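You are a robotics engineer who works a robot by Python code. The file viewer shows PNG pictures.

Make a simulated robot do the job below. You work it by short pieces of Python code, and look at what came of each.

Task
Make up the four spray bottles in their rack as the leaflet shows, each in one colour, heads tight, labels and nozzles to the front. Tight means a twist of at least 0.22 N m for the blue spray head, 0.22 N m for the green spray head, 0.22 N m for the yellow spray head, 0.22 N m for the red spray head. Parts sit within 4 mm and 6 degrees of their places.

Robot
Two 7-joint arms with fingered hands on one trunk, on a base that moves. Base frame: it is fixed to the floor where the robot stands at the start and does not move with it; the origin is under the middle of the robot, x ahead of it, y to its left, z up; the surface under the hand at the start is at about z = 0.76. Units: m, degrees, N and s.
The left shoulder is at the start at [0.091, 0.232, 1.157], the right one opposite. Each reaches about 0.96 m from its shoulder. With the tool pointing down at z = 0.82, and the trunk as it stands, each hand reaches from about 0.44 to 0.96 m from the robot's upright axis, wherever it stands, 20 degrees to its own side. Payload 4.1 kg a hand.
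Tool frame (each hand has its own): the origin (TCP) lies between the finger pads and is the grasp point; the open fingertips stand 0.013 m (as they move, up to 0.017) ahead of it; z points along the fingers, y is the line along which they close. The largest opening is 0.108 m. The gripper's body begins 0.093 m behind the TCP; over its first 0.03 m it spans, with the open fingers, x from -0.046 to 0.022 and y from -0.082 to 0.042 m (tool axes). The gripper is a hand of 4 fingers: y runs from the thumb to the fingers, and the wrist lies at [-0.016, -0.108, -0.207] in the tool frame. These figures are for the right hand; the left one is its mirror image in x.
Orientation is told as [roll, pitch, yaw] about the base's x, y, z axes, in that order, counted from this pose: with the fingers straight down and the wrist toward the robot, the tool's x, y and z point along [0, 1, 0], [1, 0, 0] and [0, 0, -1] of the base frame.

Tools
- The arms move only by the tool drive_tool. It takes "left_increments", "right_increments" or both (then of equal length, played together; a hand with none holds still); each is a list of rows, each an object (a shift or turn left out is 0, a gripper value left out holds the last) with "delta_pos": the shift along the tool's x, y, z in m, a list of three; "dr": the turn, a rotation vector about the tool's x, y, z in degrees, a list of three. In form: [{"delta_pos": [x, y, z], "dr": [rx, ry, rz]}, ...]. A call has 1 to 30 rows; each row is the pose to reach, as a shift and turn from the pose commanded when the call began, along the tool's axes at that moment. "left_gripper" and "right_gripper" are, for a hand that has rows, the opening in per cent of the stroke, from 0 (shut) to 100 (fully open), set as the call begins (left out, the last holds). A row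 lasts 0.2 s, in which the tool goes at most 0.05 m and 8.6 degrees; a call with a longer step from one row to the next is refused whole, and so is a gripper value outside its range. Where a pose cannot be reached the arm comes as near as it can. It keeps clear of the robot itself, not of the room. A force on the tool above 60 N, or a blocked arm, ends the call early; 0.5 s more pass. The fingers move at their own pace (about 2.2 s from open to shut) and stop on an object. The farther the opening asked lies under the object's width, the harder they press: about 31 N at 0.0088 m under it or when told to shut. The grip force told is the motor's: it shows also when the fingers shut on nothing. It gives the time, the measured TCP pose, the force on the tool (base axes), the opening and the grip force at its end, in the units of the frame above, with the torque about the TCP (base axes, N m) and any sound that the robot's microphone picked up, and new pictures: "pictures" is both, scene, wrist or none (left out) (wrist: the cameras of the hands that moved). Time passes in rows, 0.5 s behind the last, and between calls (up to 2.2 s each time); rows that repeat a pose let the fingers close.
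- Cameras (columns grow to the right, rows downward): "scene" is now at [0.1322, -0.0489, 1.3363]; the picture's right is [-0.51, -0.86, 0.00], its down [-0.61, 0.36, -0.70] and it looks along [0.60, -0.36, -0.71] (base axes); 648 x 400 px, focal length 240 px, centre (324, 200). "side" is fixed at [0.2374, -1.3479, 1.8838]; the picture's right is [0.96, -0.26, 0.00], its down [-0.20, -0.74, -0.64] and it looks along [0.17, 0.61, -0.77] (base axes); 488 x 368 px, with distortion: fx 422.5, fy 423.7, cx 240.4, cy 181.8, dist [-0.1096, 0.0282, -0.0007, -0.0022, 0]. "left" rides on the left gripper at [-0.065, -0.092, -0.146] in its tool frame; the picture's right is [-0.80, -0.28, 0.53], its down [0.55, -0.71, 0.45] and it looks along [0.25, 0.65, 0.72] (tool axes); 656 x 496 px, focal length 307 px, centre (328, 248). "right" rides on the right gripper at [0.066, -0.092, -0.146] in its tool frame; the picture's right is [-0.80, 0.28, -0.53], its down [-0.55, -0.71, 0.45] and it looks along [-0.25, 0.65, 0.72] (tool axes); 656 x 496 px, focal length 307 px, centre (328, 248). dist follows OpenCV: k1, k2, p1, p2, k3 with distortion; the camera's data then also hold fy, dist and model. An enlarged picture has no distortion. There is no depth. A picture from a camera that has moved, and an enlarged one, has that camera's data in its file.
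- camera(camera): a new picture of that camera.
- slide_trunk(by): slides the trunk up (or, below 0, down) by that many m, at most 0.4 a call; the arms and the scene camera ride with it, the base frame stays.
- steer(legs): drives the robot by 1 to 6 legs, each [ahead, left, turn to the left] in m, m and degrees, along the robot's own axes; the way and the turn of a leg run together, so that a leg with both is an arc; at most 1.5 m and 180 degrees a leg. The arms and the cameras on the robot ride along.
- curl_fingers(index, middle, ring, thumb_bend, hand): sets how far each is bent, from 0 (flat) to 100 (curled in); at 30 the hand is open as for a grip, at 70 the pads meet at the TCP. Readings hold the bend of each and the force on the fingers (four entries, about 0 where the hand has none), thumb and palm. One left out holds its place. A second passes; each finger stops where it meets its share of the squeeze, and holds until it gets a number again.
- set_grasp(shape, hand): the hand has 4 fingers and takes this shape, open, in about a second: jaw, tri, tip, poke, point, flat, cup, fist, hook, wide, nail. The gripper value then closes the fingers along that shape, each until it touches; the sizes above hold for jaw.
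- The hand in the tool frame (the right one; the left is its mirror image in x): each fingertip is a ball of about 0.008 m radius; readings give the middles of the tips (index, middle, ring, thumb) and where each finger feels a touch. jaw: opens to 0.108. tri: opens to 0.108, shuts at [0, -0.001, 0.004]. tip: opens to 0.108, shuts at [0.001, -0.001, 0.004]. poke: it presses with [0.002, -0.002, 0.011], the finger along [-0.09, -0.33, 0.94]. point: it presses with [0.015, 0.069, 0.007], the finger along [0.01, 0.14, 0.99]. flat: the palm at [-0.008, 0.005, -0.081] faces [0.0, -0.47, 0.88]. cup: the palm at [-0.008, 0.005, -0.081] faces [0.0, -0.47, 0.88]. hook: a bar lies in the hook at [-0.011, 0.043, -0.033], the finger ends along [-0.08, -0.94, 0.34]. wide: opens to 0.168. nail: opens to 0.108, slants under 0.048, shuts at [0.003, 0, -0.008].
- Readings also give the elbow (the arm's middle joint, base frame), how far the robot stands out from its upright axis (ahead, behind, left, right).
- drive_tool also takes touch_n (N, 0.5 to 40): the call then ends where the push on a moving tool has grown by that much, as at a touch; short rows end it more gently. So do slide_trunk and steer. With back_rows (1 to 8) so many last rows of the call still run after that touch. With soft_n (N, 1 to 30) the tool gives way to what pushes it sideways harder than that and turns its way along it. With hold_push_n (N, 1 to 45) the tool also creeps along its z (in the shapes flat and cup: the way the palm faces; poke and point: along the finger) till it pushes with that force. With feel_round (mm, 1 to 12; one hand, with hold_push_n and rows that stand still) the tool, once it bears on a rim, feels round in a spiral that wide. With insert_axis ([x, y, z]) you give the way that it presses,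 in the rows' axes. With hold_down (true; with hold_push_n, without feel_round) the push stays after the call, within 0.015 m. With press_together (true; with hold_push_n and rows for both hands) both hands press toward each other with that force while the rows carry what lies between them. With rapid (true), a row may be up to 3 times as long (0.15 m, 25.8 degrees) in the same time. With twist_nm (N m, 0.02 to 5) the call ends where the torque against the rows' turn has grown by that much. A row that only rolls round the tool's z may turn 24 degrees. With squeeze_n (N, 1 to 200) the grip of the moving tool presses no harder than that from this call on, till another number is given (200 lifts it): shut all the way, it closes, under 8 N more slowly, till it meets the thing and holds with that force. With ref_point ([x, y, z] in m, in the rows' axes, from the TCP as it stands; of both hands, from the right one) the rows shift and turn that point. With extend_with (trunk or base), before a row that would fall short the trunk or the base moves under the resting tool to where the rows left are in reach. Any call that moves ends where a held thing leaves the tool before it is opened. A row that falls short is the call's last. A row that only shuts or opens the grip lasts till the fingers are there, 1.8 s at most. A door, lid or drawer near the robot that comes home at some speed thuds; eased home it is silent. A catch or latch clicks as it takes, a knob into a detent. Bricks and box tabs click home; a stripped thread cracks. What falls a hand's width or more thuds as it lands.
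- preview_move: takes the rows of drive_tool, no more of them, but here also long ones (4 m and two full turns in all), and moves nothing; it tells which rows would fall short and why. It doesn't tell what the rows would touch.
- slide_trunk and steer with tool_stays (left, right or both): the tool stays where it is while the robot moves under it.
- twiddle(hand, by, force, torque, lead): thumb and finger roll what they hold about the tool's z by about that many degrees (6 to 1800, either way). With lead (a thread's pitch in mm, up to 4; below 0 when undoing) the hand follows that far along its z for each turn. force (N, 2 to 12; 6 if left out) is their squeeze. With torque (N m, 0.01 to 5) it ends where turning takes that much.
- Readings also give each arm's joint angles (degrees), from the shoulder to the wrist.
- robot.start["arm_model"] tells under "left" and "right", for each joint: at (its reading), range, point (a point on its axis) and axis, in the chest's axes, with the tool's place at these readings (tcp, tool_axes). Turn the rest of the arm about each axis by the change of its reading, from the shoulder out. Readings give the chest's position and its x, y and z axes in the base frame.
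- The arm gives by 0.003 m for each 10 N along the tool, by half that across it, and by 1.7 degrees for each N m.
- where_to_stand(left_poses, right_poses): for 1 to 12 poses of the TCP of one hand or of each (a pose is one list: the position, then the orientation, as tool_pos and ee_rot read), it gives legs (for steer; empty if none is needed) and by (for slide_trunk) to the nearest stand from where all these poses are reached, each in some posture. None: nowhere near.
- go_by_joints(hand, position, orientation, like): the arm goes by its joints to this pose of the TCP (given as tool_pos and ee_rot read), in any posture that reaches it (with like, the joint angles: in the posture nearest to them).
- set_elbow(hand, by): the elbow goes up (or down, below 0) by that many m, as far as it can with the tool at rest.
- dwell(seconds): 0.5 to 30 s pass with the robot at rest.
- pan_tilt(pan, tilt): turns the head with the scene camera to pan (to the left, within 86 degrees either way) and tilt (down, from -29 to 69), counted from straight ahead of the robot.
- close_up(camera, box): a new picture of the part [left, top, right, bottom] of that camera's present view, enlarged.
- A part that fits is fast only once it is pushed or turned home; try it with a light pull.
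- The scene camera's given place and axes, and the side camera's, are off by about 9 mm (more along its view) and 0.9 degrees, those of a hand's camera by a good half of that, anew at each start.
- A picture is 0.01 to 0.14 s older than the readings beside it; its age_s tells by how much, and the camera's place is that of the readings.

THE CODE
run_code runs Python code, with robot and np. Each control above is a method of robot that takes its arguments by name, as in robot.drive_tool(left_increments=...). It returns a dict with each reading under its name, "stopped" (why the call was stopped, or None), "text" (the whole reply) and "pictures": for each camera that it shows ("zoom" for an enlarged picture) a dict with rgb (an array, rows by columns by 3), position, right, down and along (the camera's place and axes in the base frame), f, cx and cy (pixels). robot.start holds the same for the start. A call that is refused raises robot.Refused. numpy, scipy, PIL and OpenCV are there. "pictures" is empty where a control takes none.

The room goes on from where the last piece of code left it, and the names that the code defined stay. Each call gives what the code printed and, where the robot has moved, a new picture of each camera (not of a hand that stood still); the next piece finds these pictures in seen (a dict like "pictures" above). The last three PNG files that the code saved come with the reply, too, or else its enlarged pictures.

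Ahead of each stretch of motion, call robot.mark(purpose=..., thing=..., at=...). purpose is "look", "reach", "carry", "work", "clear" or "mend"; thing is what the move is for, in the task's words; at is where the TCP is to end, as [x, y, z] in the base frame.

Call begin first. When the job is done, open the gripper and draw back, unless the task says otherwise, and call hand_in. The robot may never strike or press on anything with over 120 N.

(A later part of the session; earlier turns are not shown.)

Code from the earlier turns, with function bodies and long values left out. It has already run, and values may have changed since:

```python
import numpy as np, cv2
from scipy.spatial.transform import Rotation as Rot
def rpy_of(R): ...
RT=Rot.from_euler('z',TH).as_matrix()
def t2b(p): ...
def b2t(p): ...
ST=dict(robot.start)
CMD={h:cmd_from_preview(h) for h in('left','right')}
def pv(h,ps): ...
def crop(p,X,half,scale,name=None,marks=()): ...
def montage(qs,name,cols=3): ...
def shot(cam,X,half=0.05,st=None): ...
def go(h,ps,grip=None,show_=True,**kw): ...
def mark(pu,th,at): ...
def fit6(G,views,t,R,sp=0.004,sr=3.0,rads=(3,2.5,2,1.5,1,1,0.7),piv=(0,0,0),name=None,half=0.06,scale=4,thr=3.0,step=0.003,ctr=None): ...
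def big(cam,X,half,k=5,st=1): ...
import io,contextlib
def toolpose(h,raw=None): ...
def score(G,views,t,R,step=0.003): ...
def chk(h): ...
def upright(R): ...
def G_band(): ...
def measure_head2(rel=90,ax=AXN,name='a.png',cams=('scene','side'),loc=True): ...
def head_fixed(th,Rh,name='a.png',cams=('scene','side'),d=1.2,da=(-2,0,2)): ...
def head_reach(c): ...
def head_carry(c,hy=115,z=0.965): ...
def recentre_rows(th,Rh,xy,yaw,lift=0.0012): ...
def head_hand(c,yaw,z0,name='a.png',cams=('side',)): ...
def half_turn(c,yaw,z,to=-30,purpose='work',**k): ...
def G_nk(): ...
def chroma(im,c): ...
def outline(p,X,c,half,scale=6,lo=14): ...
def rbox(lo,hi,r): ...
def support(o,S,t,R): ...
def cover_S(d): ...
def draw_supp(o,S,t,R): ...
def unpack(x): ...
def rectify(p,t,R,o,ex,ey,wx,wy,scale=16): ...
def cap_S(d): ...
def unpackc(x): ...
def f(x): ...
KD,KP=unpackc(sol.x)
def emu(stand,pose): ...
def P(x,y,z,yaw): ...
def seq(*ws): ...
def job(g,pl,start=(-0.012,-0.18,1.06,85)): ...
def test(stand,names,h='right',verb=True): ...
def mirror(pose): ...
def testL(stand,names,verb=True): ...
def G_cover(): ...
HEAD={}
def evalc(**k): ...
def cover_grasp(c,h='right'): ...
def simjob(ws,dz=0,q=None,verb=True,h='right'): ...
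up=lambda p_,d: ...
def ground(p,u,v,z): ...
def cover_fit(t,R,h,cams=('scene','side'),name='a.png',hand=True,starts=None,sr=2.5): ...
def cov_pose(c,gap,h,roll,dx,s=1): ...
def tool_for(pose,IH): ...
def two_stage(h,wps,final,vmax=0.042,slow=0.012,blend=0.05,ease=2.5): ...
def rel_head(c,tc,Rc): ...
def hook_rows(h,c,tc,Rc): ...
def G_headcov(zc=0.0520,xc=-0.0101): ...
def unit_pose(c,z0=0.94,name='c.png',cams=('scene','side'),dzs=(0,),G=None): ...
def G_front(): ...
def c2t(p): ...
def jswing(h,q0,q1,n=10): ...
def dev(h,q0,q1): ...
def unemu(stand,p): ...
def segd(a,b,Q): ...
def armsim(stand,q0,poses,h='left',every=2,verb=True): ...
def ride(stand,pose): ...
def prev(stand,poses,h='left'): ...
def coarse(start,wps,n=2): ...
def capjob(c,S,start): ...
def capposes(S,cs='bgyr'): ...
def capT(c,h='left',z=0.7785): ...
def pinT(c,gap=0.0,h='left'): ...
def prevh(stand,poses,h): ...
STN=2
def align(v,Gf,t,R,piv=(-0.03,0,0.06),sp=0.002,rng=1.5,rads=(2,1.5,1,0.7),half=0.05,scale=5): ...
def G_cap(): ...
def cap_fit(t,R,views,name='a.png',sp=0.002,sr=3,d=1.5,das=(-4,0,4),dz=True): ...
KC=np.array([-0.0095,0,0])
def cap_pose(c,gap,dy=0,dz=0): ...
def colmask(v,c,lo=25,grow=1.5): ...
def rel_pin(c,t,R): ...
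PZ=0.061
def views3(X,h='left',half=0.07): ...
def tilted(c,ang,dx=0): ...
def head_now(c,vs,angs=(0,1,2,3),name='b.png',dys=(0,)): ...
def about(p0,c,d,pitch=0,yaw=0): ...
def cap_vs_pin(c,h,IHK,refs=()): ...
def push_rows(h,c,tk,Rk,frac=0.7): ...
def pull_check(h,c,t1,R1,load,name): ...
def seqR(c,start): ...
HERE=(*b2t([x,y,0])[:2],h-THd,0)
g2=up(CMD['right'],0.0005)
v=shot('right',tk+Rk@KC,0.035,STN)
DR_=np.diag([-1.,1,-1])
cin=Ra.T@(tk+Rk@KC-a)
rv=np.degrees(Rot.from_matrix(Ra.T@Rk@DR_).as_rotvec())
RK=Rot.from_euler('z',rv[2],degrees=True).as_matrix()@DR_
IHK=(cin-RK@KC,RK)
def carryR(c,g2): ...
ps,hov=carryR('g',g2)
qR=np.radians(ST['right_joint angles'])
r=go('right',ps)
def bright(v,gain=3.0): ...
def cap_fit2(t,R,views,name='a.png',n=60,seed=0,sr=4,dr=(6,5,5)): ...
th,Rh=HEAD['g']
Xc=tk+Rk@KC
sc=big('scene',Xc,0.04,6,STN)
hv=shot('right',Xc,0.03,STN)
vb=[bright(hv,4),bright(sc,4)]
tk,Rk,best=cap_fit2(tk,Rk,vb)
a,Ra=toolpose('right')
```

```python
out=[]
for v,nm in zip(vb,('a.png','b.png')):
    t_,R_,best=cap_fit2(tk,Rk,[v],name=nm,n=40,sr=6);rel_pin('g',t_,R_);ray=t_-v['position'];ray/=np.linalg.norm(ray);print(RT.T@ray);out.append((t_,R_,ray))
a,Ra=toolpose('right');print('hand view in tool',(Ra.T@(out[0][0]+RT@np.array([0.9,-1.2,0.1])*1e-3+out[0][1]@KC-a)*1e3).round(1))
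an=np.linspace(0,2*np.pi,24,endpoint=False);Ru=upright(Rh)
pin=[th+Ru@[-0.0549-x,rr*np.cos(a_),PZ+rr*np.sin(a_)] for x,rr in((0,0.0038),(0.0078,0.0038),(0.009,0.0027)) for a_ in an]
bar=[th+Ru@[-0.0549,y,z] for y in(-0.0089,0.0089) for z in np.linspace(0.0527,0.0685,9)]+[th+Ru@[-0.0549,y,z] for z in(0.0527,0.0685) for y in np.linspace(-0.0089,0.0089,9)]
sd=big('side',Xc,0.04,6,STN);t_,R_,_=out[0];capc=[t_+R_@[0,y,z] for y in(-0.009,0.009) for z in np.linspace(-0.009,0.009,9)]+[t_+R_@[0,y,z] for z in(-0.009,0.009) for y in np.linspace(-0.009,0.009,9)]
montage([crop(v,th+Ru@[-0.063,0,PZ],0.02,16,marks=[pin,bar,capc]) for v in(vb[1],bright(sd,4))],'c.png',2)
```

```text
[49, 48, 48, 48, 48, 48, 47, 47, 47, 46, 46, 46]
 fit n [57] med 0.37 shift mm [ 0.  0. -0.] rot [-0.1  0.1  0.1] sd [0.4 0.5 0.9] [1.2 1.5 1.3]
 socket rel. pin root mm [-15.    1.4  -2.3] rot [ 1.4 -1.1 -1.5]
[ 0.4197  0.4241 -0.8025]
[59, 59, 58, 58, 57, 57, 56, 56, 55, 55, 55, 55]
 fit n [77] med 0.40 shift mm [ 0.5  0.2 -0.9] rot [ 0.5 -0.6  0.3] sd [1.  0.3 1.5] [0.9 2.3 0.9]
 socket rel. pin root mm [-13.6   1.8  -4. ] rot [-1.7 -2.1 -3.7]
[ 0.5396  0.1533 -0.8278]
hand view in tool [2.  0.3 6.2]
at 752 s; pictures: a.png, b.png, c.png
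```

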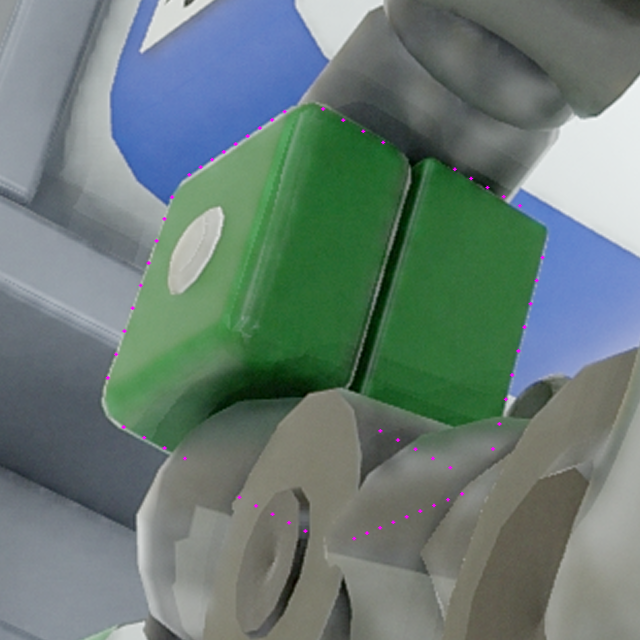

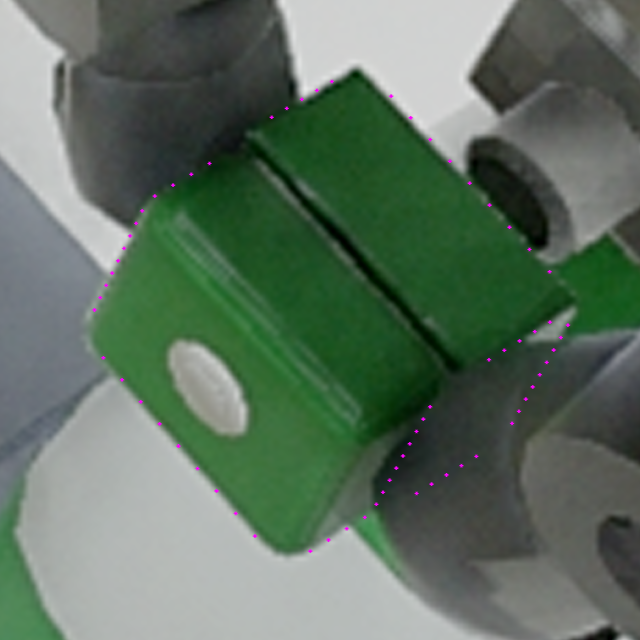

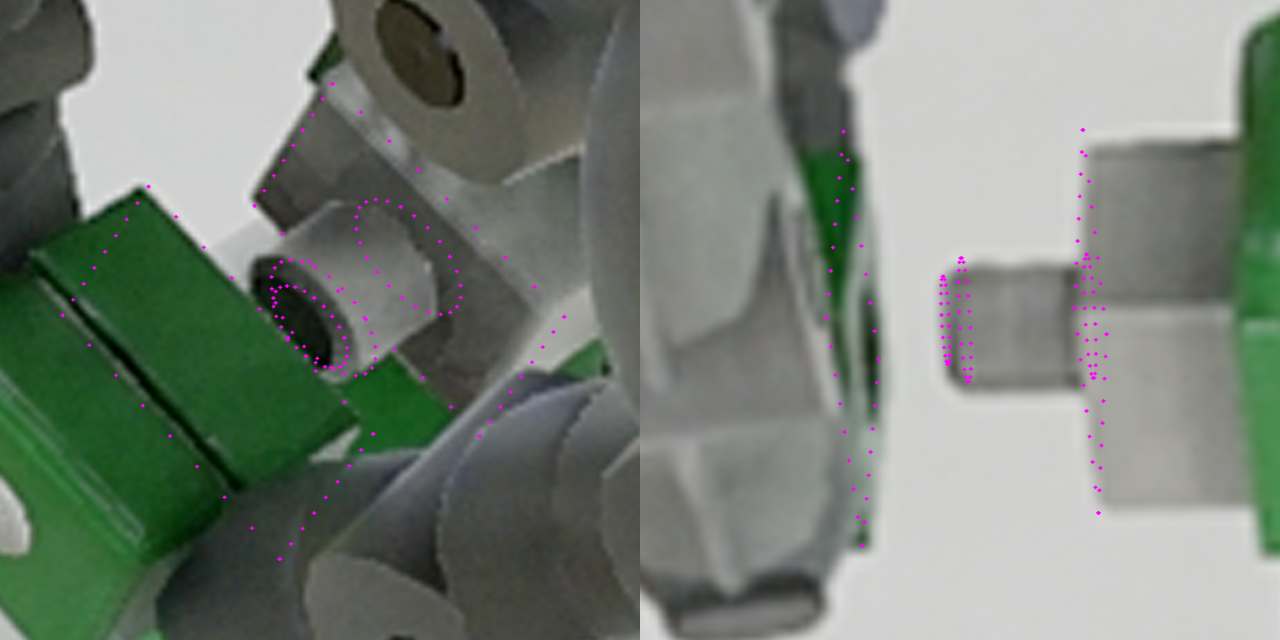

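```python
tk=th+Ru@np.array([-0.0549-0.0149,0.0013,PZ-0.0027]);Rk=Ru@Rot.from_euler('xyz',[1,-1.3,-1.3],degrees=True).as_matrix()
PUSH=[(13.5,-0.8),(12,0.2),(10.7,0.3),(9.4,0.3),(8,0.4),(6,0.9),(4,1.8),(2,2.7),(0,3.6),(-2,4.3),(-4,4.6),(-6,4.8),(-8,4.9),(-10,5.0),(-12,5.2),(-13.5,5.4),(-15,5.6),(-16.5,5.7),(-17.5,5.8)]
ps=push_rows('right','g',tk,Rk)
mark('work','green nozzle cap',ps[-3][0]);r=go('right',ps,touch_n=14);print(r.get('heard'));chk('right')
X=th+Rh@[-0.05,0,0.063];vs=views3(X,'right')
montage([crop(bright(v,2.5),X,0.035,8) for v in vs],'a.png')
t1,R1=head_now('g',[vs[0],vs[2]],angs=(1.5,2,2.5,3,3.5,4))
```

```text
t=755.8 stopped=None
 right T=[-0.0476  0.0597  1.013 ] rpy'=[ 3.   0.8 87.6] F=[-9.5, 2.1, -0.5] Tq=[0.02, 0.02, -0.01] w=0.0117 g=20.5 q=[ 65.  23. -64. 120.  63. -69.  21.]
 right_touch: [[0.0022, 0.0092, 0.0043], None, None, [0.0002, -0.0095, 0.0035]]
 right joints allow a turn about the tool's z of: [140.0, -190.0]
 heard: snap
 err mm [-3.4  0.2 -3.1] deg [0.05 0.03 0.37]
snap
 cam-cmd [-3.3  0.6 -2.1] [-0.05  0.02  0.47] read-cmd [-3.4  0.2 -3.1] [0.05 0.03 0.37]
[127, 126, 126, 110, 79, 68]
 fit n [51, 123] med 0.56 shift mm [-0.  0. -0.] rot [-0.   0.   0.1] sd [0.1 0.1 0.2] [0.2 0.2 0.3]
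head [0.0097 0.0619 0.9419] [-0.34  3.82  2.37]
at 756 s; pictures: scene, right, side, a.png, b.png
```

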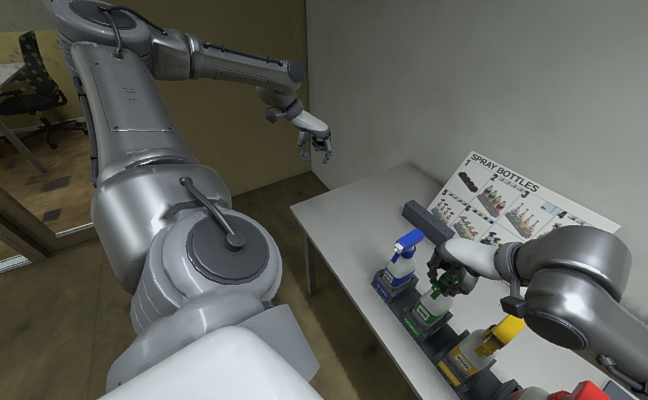

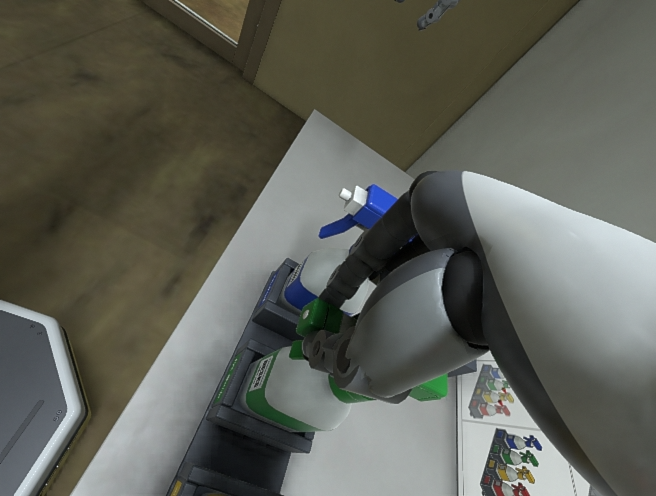

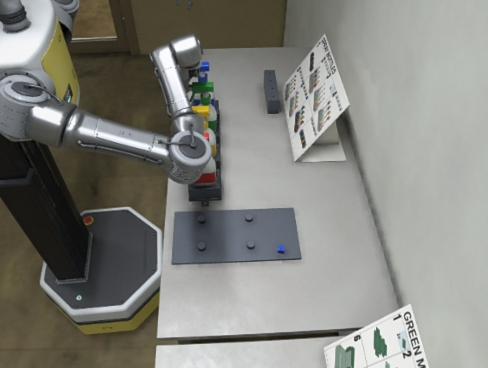

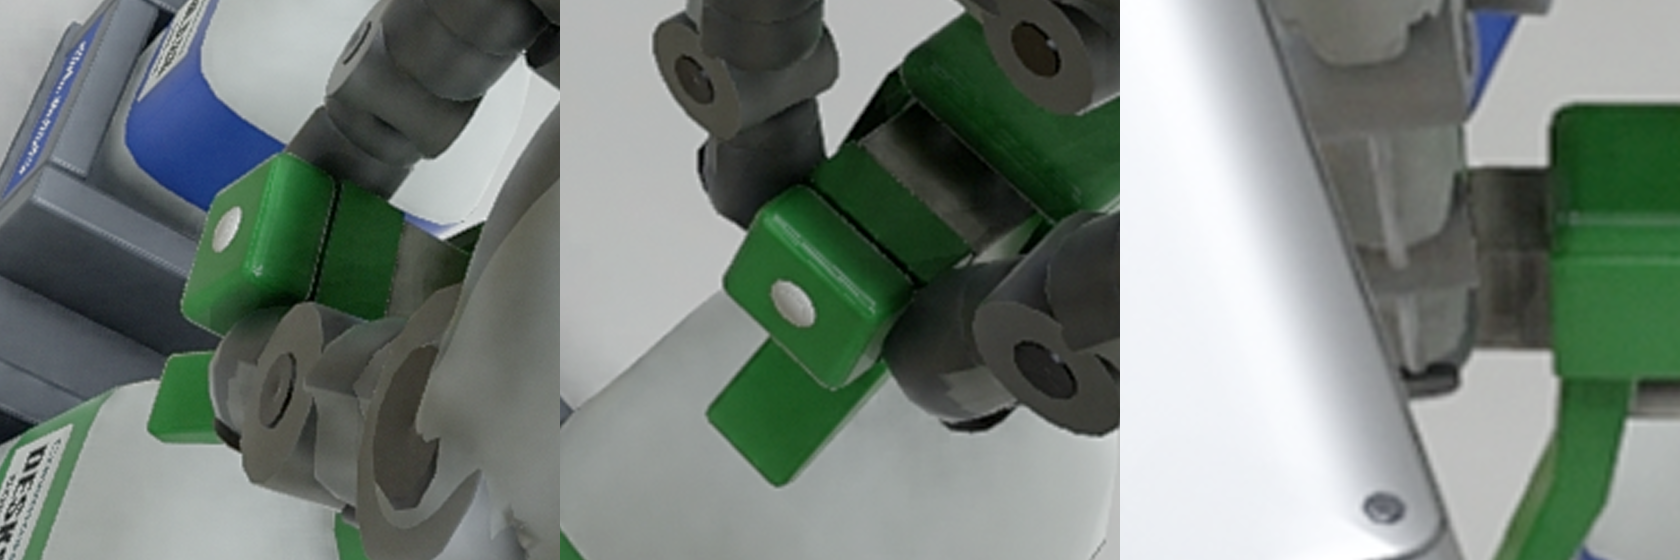

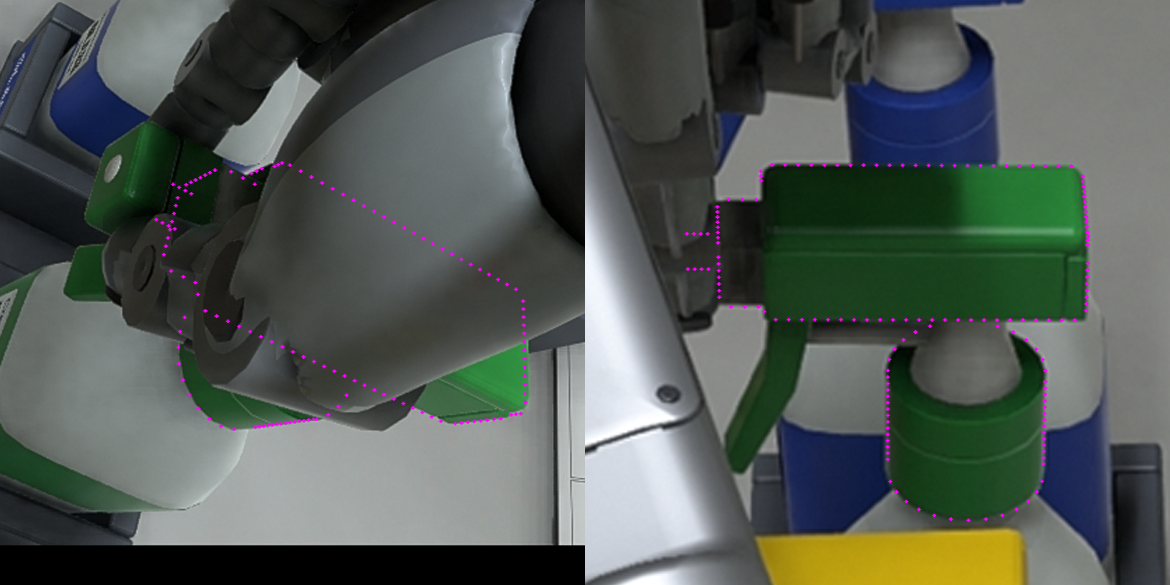

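```python
back=pull_check('right','g',t1,R1,4.2,'green nozzle cap')
X=th+Rh@[-0.062,0,0.06];vs=views3(X,'right');montage([crop(bright(v,2.5),X,0.035,8) for v in vs],'a.png')
t2,R2=head_now('g',[vs[0],vs[2]],angs=(-3,-2.5,-2,-1,0),name=None)
```

```text
to upright [-18.4   0.2  -6.1]
t=757.9 stopped=None
 right T=[-0.0753  0.0611  1.0072] rpy'=[-3.2  0.4 87. ] F=[2.6, -2.1, -0.5] Tq=[0.0, 0.0, 0.03] w=0.0117 g=19.9 q=[ 64.  22. -68. 126.  52. -73.  27.]
 right_touch: [[0.0026, 0.0088, 0.0039], None, None, [0.0008, -0.0095, 0.0021]]
 right joints allow a turn about the tool's z of: [120.0, -210.0]
 err mm [ 0.4  1.4 -1.8] deg [ 0.15  0.26 -0.15]
None
[135, 80, 80, 40, 39]
 fit n [50, 131] med 0.52 shift mm [-0.   0.1  0.1] rot [-0.2 -0.1  0.3] sd [0.1 0.1 0.2] [0.2 0.2 0.3]
head [-0.0082  0.0613  0.9434] [-1.1  -2.99  2.15]
at 758 s; pictures: scene, right, side, a.png
```

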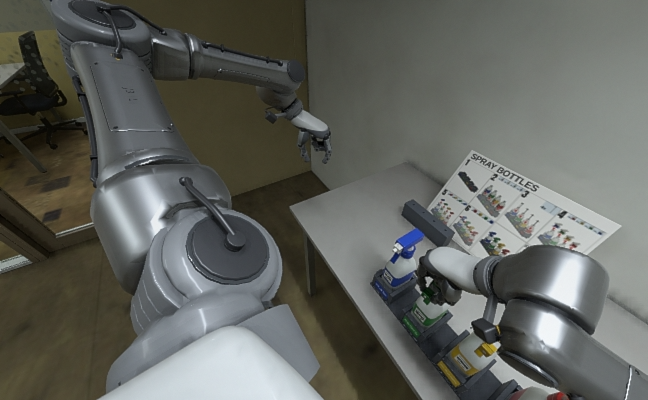

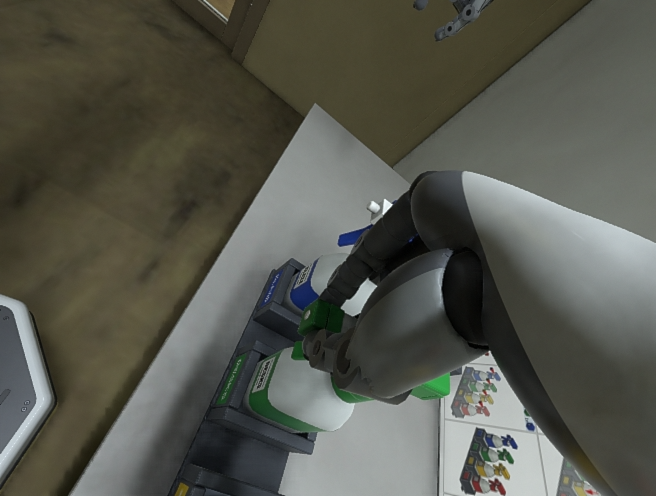

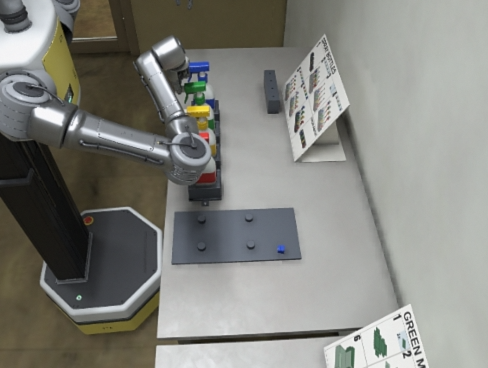

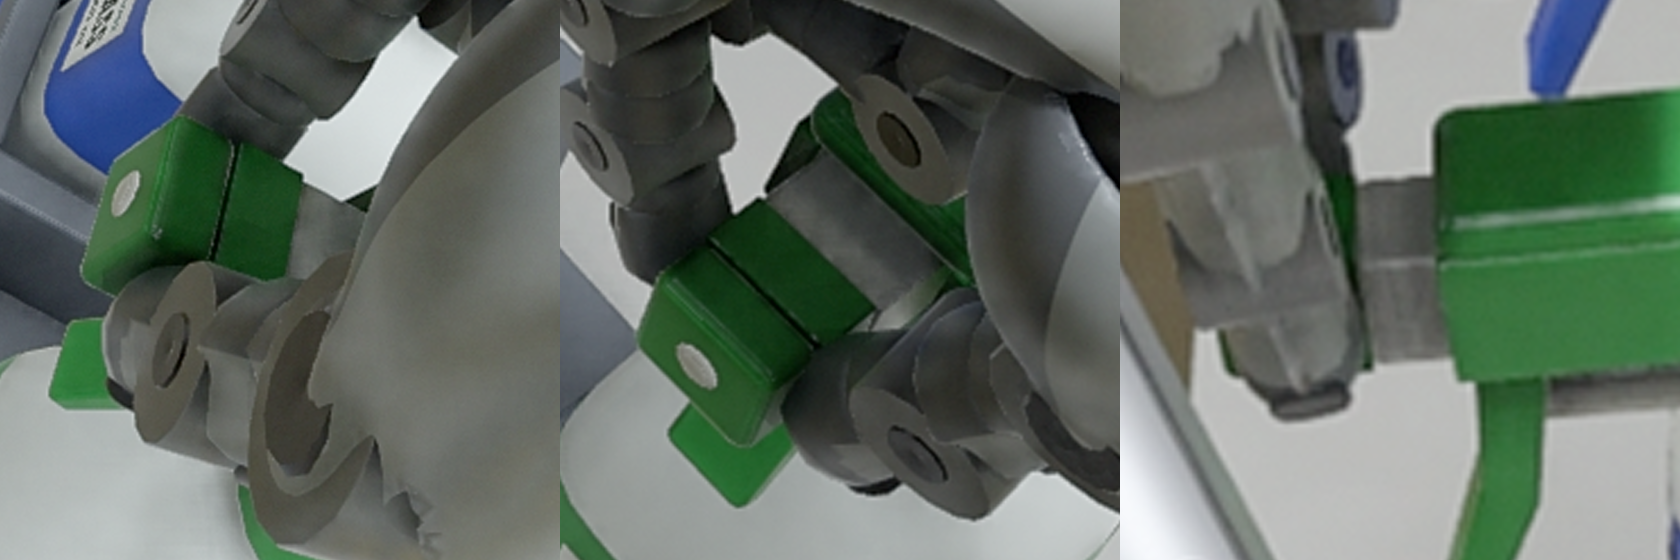

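```python
def adj(ps,d,yaw):
    n=len(ps);return [about(p_,p_[0],np.array(d)*min(1,(i+1)/(n-1)),0,yaw*min(1,(i+1)/(n-1))) for i,p_ in enumerate(ps)]
bk=adj(back,[0,-0.4,-1.3],-1.2)
mark('work','green nozzle cap',bk[-1][0]);r=go('right',bk)
vs=views3(X,'right');t1,R1=head_now('g',[vs[0],vs[2]],angs=(-1,0,1),name=None)
mark('clear','green nozzle cap',bk[-1][0]);r=go('right',[bk[-1]],grip=36)
vs=views3(X,'right');montage([crop(bright(v,2.5),X,0.035,8) for v in vs],'a.png')
t1,R1=head_now('g',[vs[0],vs[2]],angs=(-1,0,1))
```

```text
t=759.4 stopped=None
 right T=[-0.0647  0.0603  1.0069] rpy'=[-0.7  0.8 85.9] F=[0.8, 0.1, 0.1] Tq=[0.01, -0.01, 0.03] w=0.0117 g=20.3 q=[ 64.  22. -67. 124.  55. -72.  26.]
 right_touch: [[0.0016, 0.009, 0.0043], None, None, [0.0012, -0.009, 0.0017]]
 right joints allow a turn about the tool's z of: [130.0, -200.0]
 err mm [-2.   1.  -2.1] deg [-0.12  0.15 -0.08]
[132, 131, 129]
 fit n [48, 127] med 0.54 shift mm [-0.   0.1 -0.1] rot [-0.1 -0.1 -0.1] sd [0.1 0.1 0.2] [0.2 0.2 0.3]
head [-0.0009  0.0614  0.94  ] [-0.29  0.15  1.52]
t=761.0 stopped=None
 right T=[-0.0642  0.06    1.0065] rpy'=[-0.7  0.8 85.8] F=[0.5, -0.2, -0.7] Tq=[0.01, 0.01, 0.0] w=0.0396 g=0.0 q=[ 64.  22. -67. 124.  55. -72.  26.]
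 left_mean force: [-0.11, -0.12, -0.11]
 right_mean force: [-0.15, -0.05, 0.41]
 right joints allow a turn about the tool's z of: [130.0, -200.0]
 err mm [-1.5  0.7 -2.5] deg [-0.12  0.15 -0.18]
[123, 123, 105]
 fit n [29, 130] med 0.50 shift mm [ 0.  0. -0.] rot [-0.1 -0.  -0.1] sd [0.1 0.2 0.2] [0.3 0.2 0.2]
head [-0.0001  0.0604  0.9399] [-0.23 -0.01  0.17]
at 761 s; pictures: scene, right, side, a.png, b.png
```

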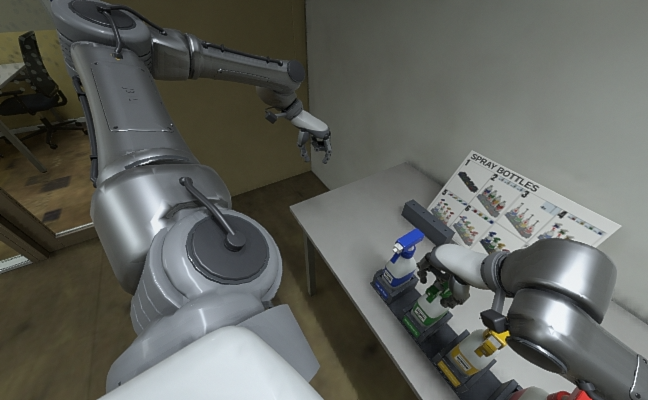

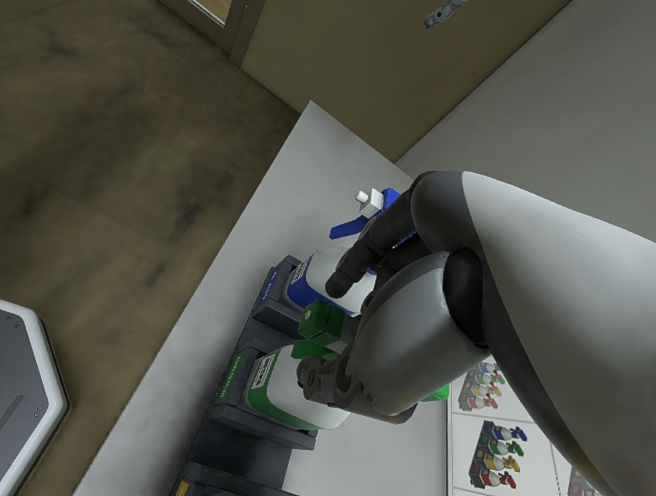

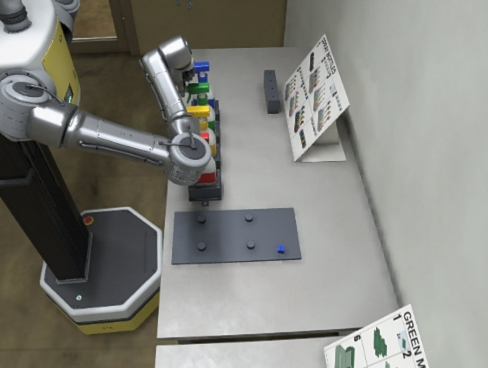

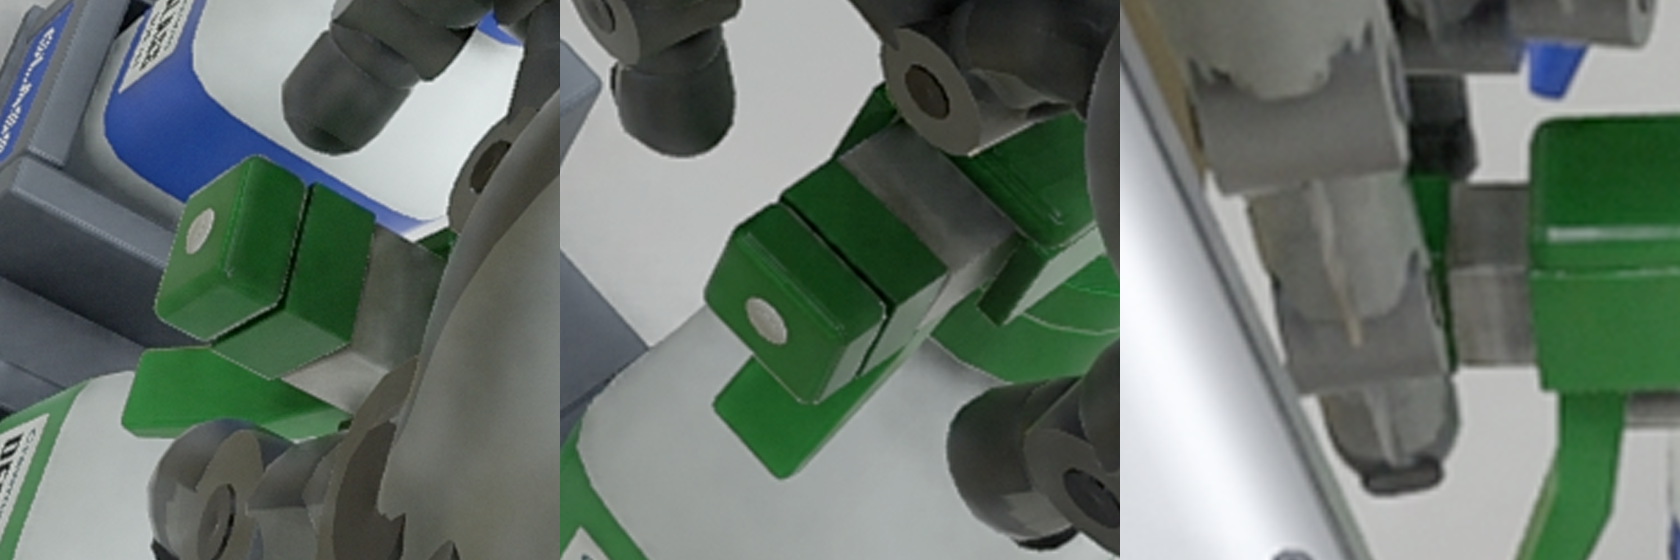

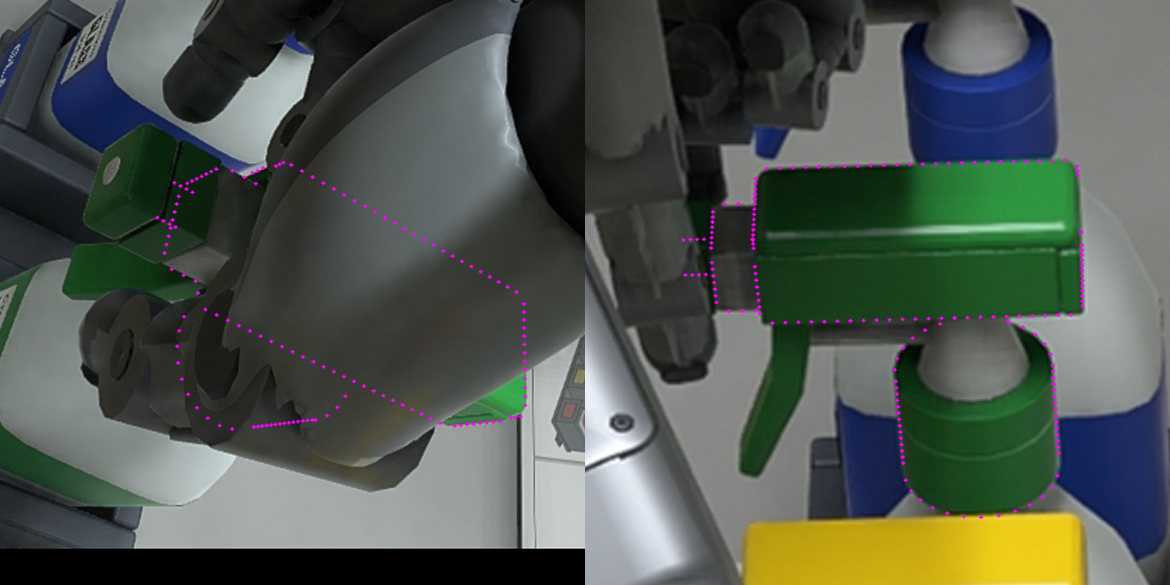

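```python
HEAD['g']=(t1*[1,1,0]+[0,0,0.94],upright(R1))
p0=CMD['right'];g=capT('b','right',0.7825);g=(g[0]+g[1]@[-0.0015,0.0005,0],g[1]);print(b2t(g[0]))
ps=two_stage('right',[(p0[0]+RT@[-0.012,0,0.075],p0[1]),P(0.07,-0.10,1.085,85),P(0.2,-0.37,1.02,82),up(g,0.09)],g,vmax=0.045,slow=0.012,blend=[0.035,0.08,0.08,0.035,0.03])
qR=np.radians(ST['right_joint angles']);q,mn=armsim(HERE,qR,ps,'right')
if pv('right',ps) and mn>0.13:
    mark('reach','blue nozzle cap',g[0]);r=go('right',ps);chk('right');print(r['right_fingertips'])
    t,R=KP['b'];v=bright(shot('right',t+R@KC,0.035,STN),2.5)
    tk,Rk=cap_fit(t+[0,0,0.0005],R,[v],sp=(0.003,0.003,0.0003),sr=(0.2,0.2,3),dz=False)
    a,Ra=toolpose('right');print('cap centre in tool',(Ra.T@(tk+Rk@KC-a)*1e3).round(1))
```

```text
[ 0.231  -0.4315  0.7825]
[-0.065  0.059  1.026] 86 [ 66.  23. -65. 125.  57. -73.  27.] e0.000 el [-0.02 -0.37  1.14] d 0.179
[-0.05   0.032  1.084] 86 [ 70.  28. -58. 127.  67. -75.  26.] e0.000 el [-0.01 -0.4   1.18] d 0.232
[ 0.009 -0.033  1.085] 85 [ 67.  37. -53. 125.  75. -72.  14.] e0.000 el [-0.03 -0.46  1.19] d 0.257
[ 0.063 -0.101  1.081] 85 [ 63.  45. -49. 120.  83. -70.   1.] e0.000 el [-0.05 -0.52  1.19] d 0.276
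[ 0.106 -0.175  1.067] 84 [ 59.  52. -46. 115.  90. -70. -12.] e0.000 el [-0.07 -0.56  1.19] d 0.297
[ 0.143 -0.252  1.048] 83 [ 56.  57. -43. 107.  96. -70. -25.] e0.000 el [-0.1  -0.59  1.2 ] d 0.330
[ 0.18  -0.329  1.027] 82 [ 53.  60. -41.  97. 101. -72. -38.] e0.000 el [-0.11 -0.61  1.19] d 0.376
[ 0.209 -0.388  0.972] 82 [ 51.  58. -41.  84. 102. -73. -51.] e0.000 el [-0.12 -0.61  1.18] d 0.399
[ 0.226 -0.421  0.898] 81 [ 48.  53. -41.  71. 101. -72. -62.] e0.000 el [-0.11 -0.59  1.15] d 0.396
[ 0.231 -0.431  0.847] 81 [ 48.  49. -42.  62. 101. -71. -70.] e0.000 el [-0.1  -0.57  1.13] d 0.385
[ 0.231 -0.431  0.821] 81 [ 47.  47. -42.  58. 100. -70. -73.] e0.000 el [-0.1  -0.56  1.12] d 0.376
[ 0.231 -0.431  0.799] 81 [ 47.  44. -43.  54. 100. -69. -76.] e0.000 el [-0.1  -0.54  1.11] d 0.365
[ 0.231 -0.431  0.788] 81 [ 47.  43. -43.  52. 100. -69. -78.] e0.000 el [-0.1  -0.54  1.1 ] d 0.359
[ 0.231 -0.431  0.782] 81 [ 47.  42. -43.  50. 100. -69. -79.] e0.000 el [-0.09 -0.53  1.1 ] d 0.356
27 rows: every row is in reach
t=766.7 stopped=None
 right T=[ 0.2313 -0.4311  0.7804] rpy'=[-0.2 -0.1 81.4] F=[-0.1, -1.0, 2.3] Tq=[0.07, -0.04, -0.01] w=0.039 g=0.0 q=[ 46.  43. -42.  53.  99. -68. -77.]
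 right_touch: [[0.002, 0.029, 0.0135], None, None, None]
 right joints allow a turn about the tool's z of: [200.0, -10.0]
 err mm [ 0.3  0.4 -2.1] deg [ 0.07 -0.21  0.19]
 cam-cmd [ 0.9  0.  -1.3] [-0.05 -0.3   0.18] read-cmd [ 0.3  0.4 -2.1] [ 0.07 -0.21  0.19]
[[-0.0001, 0.0262, 0.0037], [-0.0087, -0.0048, -0.0507], [-0.0274, -0.0074, -0.06], [-0.0026, -0.0274, 0.0025]]
 scores [33, 33, 33, 33, 33, 33, 33, 33, 33, 33, 33, 33, 33, 33, 33]
 fit n [72] med 0.21 shift mm [-0.  -0.   0.1] rot [0. 0. 0.] sd [0.2 0.2 0.3] [0.2 0.2 0.9]
cap centre [ 0.2288 -0.4309  0.7748] [ 0.04  0.04 -8.93]
cap centre in tool [3.2 0.1 6.5]
at 767 s; pictures: scene, right, side, a.png
```

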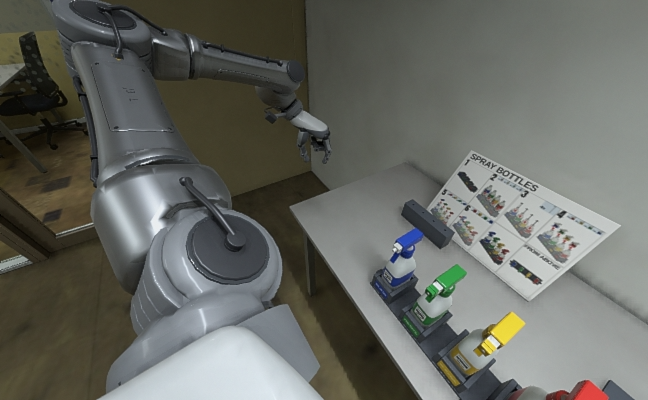

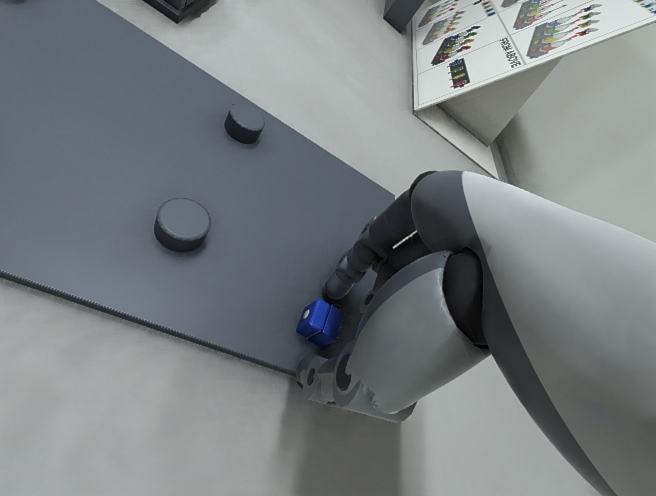

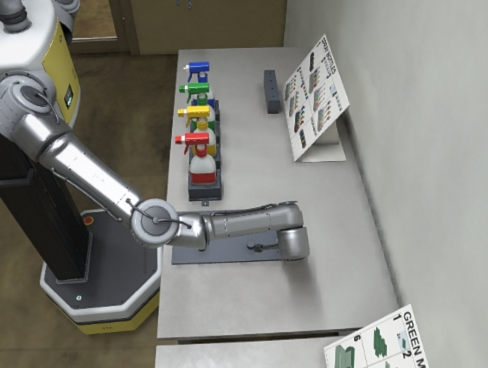

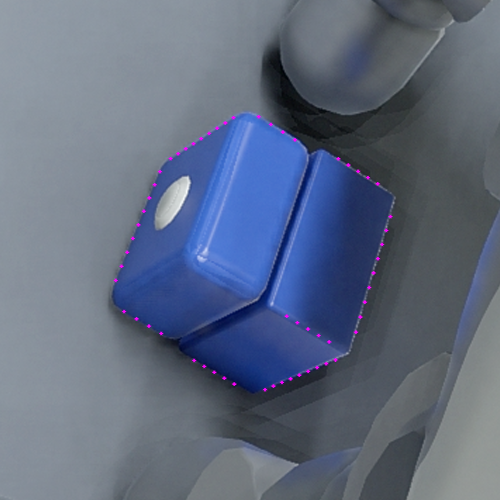

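```python
p0=CMD['right'];g2=(p0[0]+p0[1]@[0.0015,0.0003,-0.0013],p0[1]);mark('reach','blue nozzle cap',g2[0]);r=go('right',[g2]*5,grip=0,squeeze_n=20);print(r['right_fingertips'])
v=bright(shot('right',tk+Rk@KC,0.035,STN),2.5)
tk,Rk=cap_fit(tk,Rk,[v],sp=(0.003,0.003,0.0005),sr=(2,2,4),dz=False,das=(-8,-4,0,4,8))
a,Ra=toolpose('right');cin=Ra.T@(tk+Rk@KC-a);rv=np.degrees(Rot.from_matrix(Ra.T@Rk@DR_).as_rotvec());print('cap centre in tool',(cin*1e3).round(1),rv)
RK=Rot.from_euler('z',rv[2]*0.7,degrees=True).as_matrix()@DR_;IHK=(cin+[0,0.001,0.0005]-RK@KC,RK)
ps,hov=carryR('b',g2);qR=np.radians(ST['right_joint angles']);armsim(HERE,qR,ps,'right');pv('right',ps[:30])
```

```text
t=768.2 stopped=None
 right T=[ 0.2304 -0.4311  0.7819] rpy'=[-0.2 -0.1 81.4] F=[0.9, -0.2, 1.5] Tq=[0.01, -0.02, 0.01] w=0.02 g=0.1 q=[ 46.  43. -42.  54.  99. -68. -77.]
 left_mean force: [-0.07, 0.13, 0.18]
 right_mean force: [0.06, 0.14, 1.01]
 right_touch: [[0.0037, 0.0146, 0.0142], None, None, None]
 right joints allow a turn about the tool's z of: [200.0, -10.0]
 err mm [ 0.9 -0.1 -1.9] deg [ 0.07 -0.21  0.19]
[[0.0009, 0.012, 0.005], [-0.0087, -0.0048, -0.0507], [-0.0274, -0.0074, -0.06], [-0.002, -0.0258, 0.0029]]
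 scores [32, 32, 22, 17, 17, 16, 15, 15, 14, 14, 14, 14, 14, 13, 12, 12, 12, 12, 11, 11, 10, 10, 10, 9, 9]
 fit n [72] med 0.28 shift mm [ 0.   0.  -0.1] rot [ 0.3 -0.1  0.4] sd [0.2 0.2 0.4] [0.8 1.1 1. ]
cap centre [ 0.2278 -0.4356  0.7746] [ 0.86 -0.74 -9.9 ]
cap centre in tool [ 2.1 -4.   6.2] [-0.9005 -0.4617  1.2978]
[-0.0777  0.1802  1.0077] [ 0.      0.     93.7965]
[ 0.23  -0.431  0.802] 81 [ 46.  45. -41.  56.  99. -69. -75.] e0.000 el [-0.1  -0.55  1.11] d 0.369
[ 0.219 -0.417  0.882] 81 [ 46.  52. -41.  73.  99. -71. -62.] e0.000 el [-0.12 -0.59  1.14] d 0.389
[ 0.197 -0.387  0.965] 81 [ 48.  59. -39.  88. 100. -72. -49.] e0.000 el [-0.13 -0.62  1.17] d 0.393
[ 0.174 -0.348  1.043] 82 [ 52.  62. -38.  98. 102. -74. -37.] e0.000 el [-0.12 -0.62  1.2 ] d 0.397
[ 0.147 -0.269  1.073] 84 [ 56.  58. -40. 106.  98. -73. -26.] e0.000 el [-0.1  -0.6   1.21] d 0.359
[ 0.123 -0.181  1.076] 87 [ 60.  51. -44. 110.  93. -72. -17.] e0.000 el [-0.07 -0.56  1.2 ] d 0.312
[ 0.099 -0.093  1.08 ] 89 [ 65.  42. -48. 111.  88. -72.  -9.] e0.000 el [-0.04 -0.5   1.19] d 0.276
[ 0.074 -0.006  1.083] 92 [ 70.  32. -52. 108.  83. -71.  -4.] e0.000 el [-0.01 -0.43  1.19] d 0.249
[0.029 0.072 1.084] 94 [ 73.  23. -56. 107.  78. -71.   3.] e0.000 el [-0.01 -0.36  1.19] d 0.228
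[-0.037  0.134  1.082] 94 [ 75.  14. -60. 108.  71. -71.  14.] e0.000 el [-0.01 -0.3   1.19] d 0.209
[-0.092  0.176  1.056] 94 [ 75.   7. -65. 109.  63. -70.  21.] e0.000 el [-0.02 -0.26  1.17] d 0.178
[-0.094  0.179  1.016] 94 [ 72.   7. -68. 107.  59. -67.  21.] e0.000 el [-0.03 -0.26  1.15] d 0.153
[-0.082  0.18   1.01 ] 94 [ 71.   7. -68. 105.  60. -66.  19.] e0.000 el [-0.03 -0.26  1.15] d 0.152
[-0.078  0.18   1.008] 94 [ 71.   7. -68. 105.  60. -66.  18.] e0.000 el [-0.03 -0.26  1.15] d 0.151
27 rows: every row is in reach
at 768 s; pictures: scene, right, side, a.png
```

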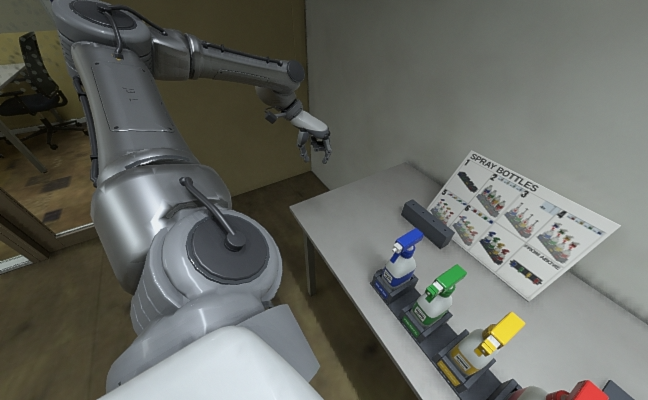

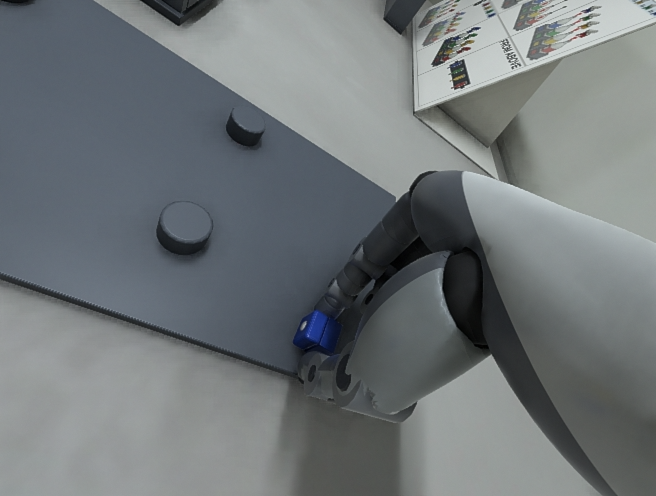

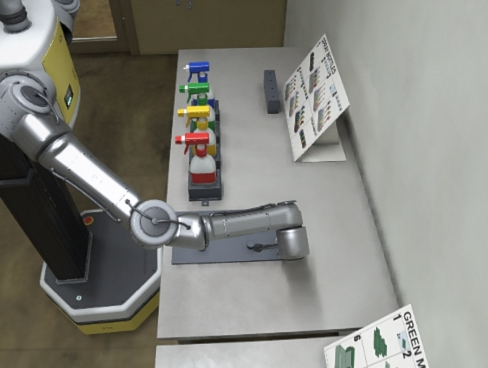

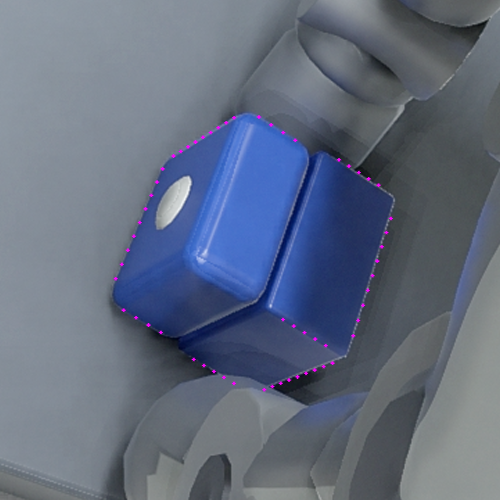

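```python
r=robot.camera(camera='right');print(r['text'][:1500]);print({k:ST[k] for k in('right_bend','right_finger forces','right_width')})
X=tk+Rk@KC;montage([crop(bright(shot('right',X,0.06,STN),2.5),X,0.05,7)],'a.png')
```

```text
taken
{'right_bend': [66.0, 93.0, 95.0, 57.0], 'right_finger forces': [1.9, 0.0, 0.0, 0.0, 0.0, 0.0], 'right_width': 0.02}
at 768 s; pictures: a.png
```

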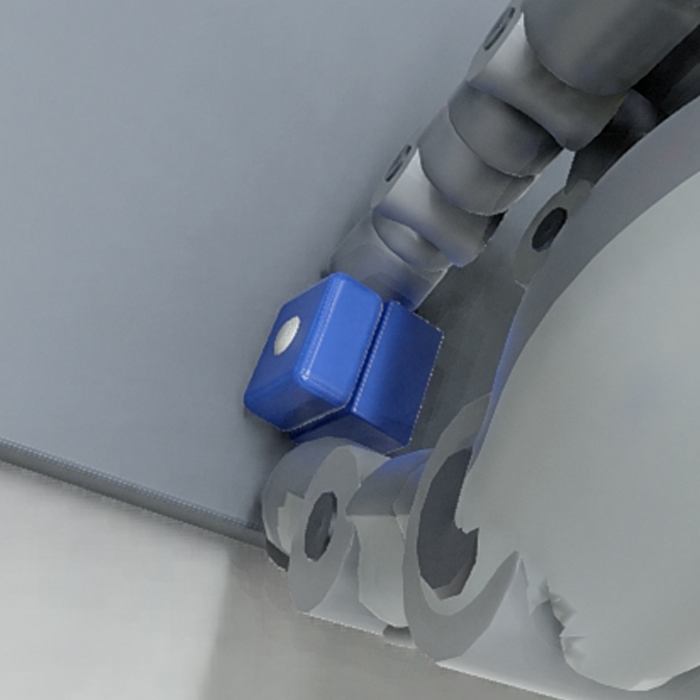

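```python
p0=CMD['right'];g2=(p0[0]+p0[1]@[0.0003,-0.003,-0.002],p0[1]);mark('mend','blue nozzle cap',g2[0]);r=go('right',[g2]*5,grip=0,squeeze_n=20);print(r['right_fingertips'],r['right_bend'],r['right_finger forces'])
v=bright(shot('right',tk+Rk@KC,0.035,STN),2.5)
tk,Rk,best=cap_fit2(tk,Rk,[v],n=30,dr=(3,3,5))
a,Ra=toolpose('right');cin=Ra.T@(tk+Rk@KC-a);rv=np.degrees(Rot.from_matrix(Ra.T@Rk@DR_).as_rotvec());print('cap centre in tool',(cin*1e3).round(1),rv,b2t(tk+Rk@KC))
```

```text
t=769.9 stopped=None
 right T=[ 0.2301 -0.4355  0.7836] rpy'=[-0.2 -0.1 81.4] F=[-0.2, -0.6, -0.3] Tq=[0.01, 0.0, -0.02] w=0.0096 g=20.2 q=[ 46.  44. -41.  55.  99. -68. -77.]
 left_mean force: [0.21, -0.16, -0.18]
 right_mean force: [-0.01, -0.04, 0.03]
 right_touch: [[0.0015, 0.0008, 0.0041], None, None, [-0.0008, -0.0174, 0.0033]]
 right joints allow a turn about the tool's z of: [200.0, -10.0]
 err mm [ 1.3 -1.6 -2.2] deg [ 0.07 -0.21  0.19]
[[0.0017, 0.0055, 0.0046], [-0.0092, -0.0019, -0.0626], [-0.0271, -0.0049, -0.071], [-0.0014, -0.0221, 0.0028]] [70.0, 100.0, 100.0, 59.0] [19.0, 0.0, 0.0, 0.0, 19.0, 0.0]
[41, 39, 38, 38, 37, 37, 35, 35, 35, 34, 34, 34]
 fit n [61] med 0.69 shift mm [-0.2 -0.1  0.4] rot [ 1.7 -0.6  1.2] sd [0.5 0.5 1. ] [1.1 1.8 1.1]
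cap centre in tool [ 2.4 -2.6  7.3] [-11.0708   2.3772  -5.7019] [ 0.2267 -0.4369  0.7753]
at 770 s; pictures: scene, right, side, a.png
```

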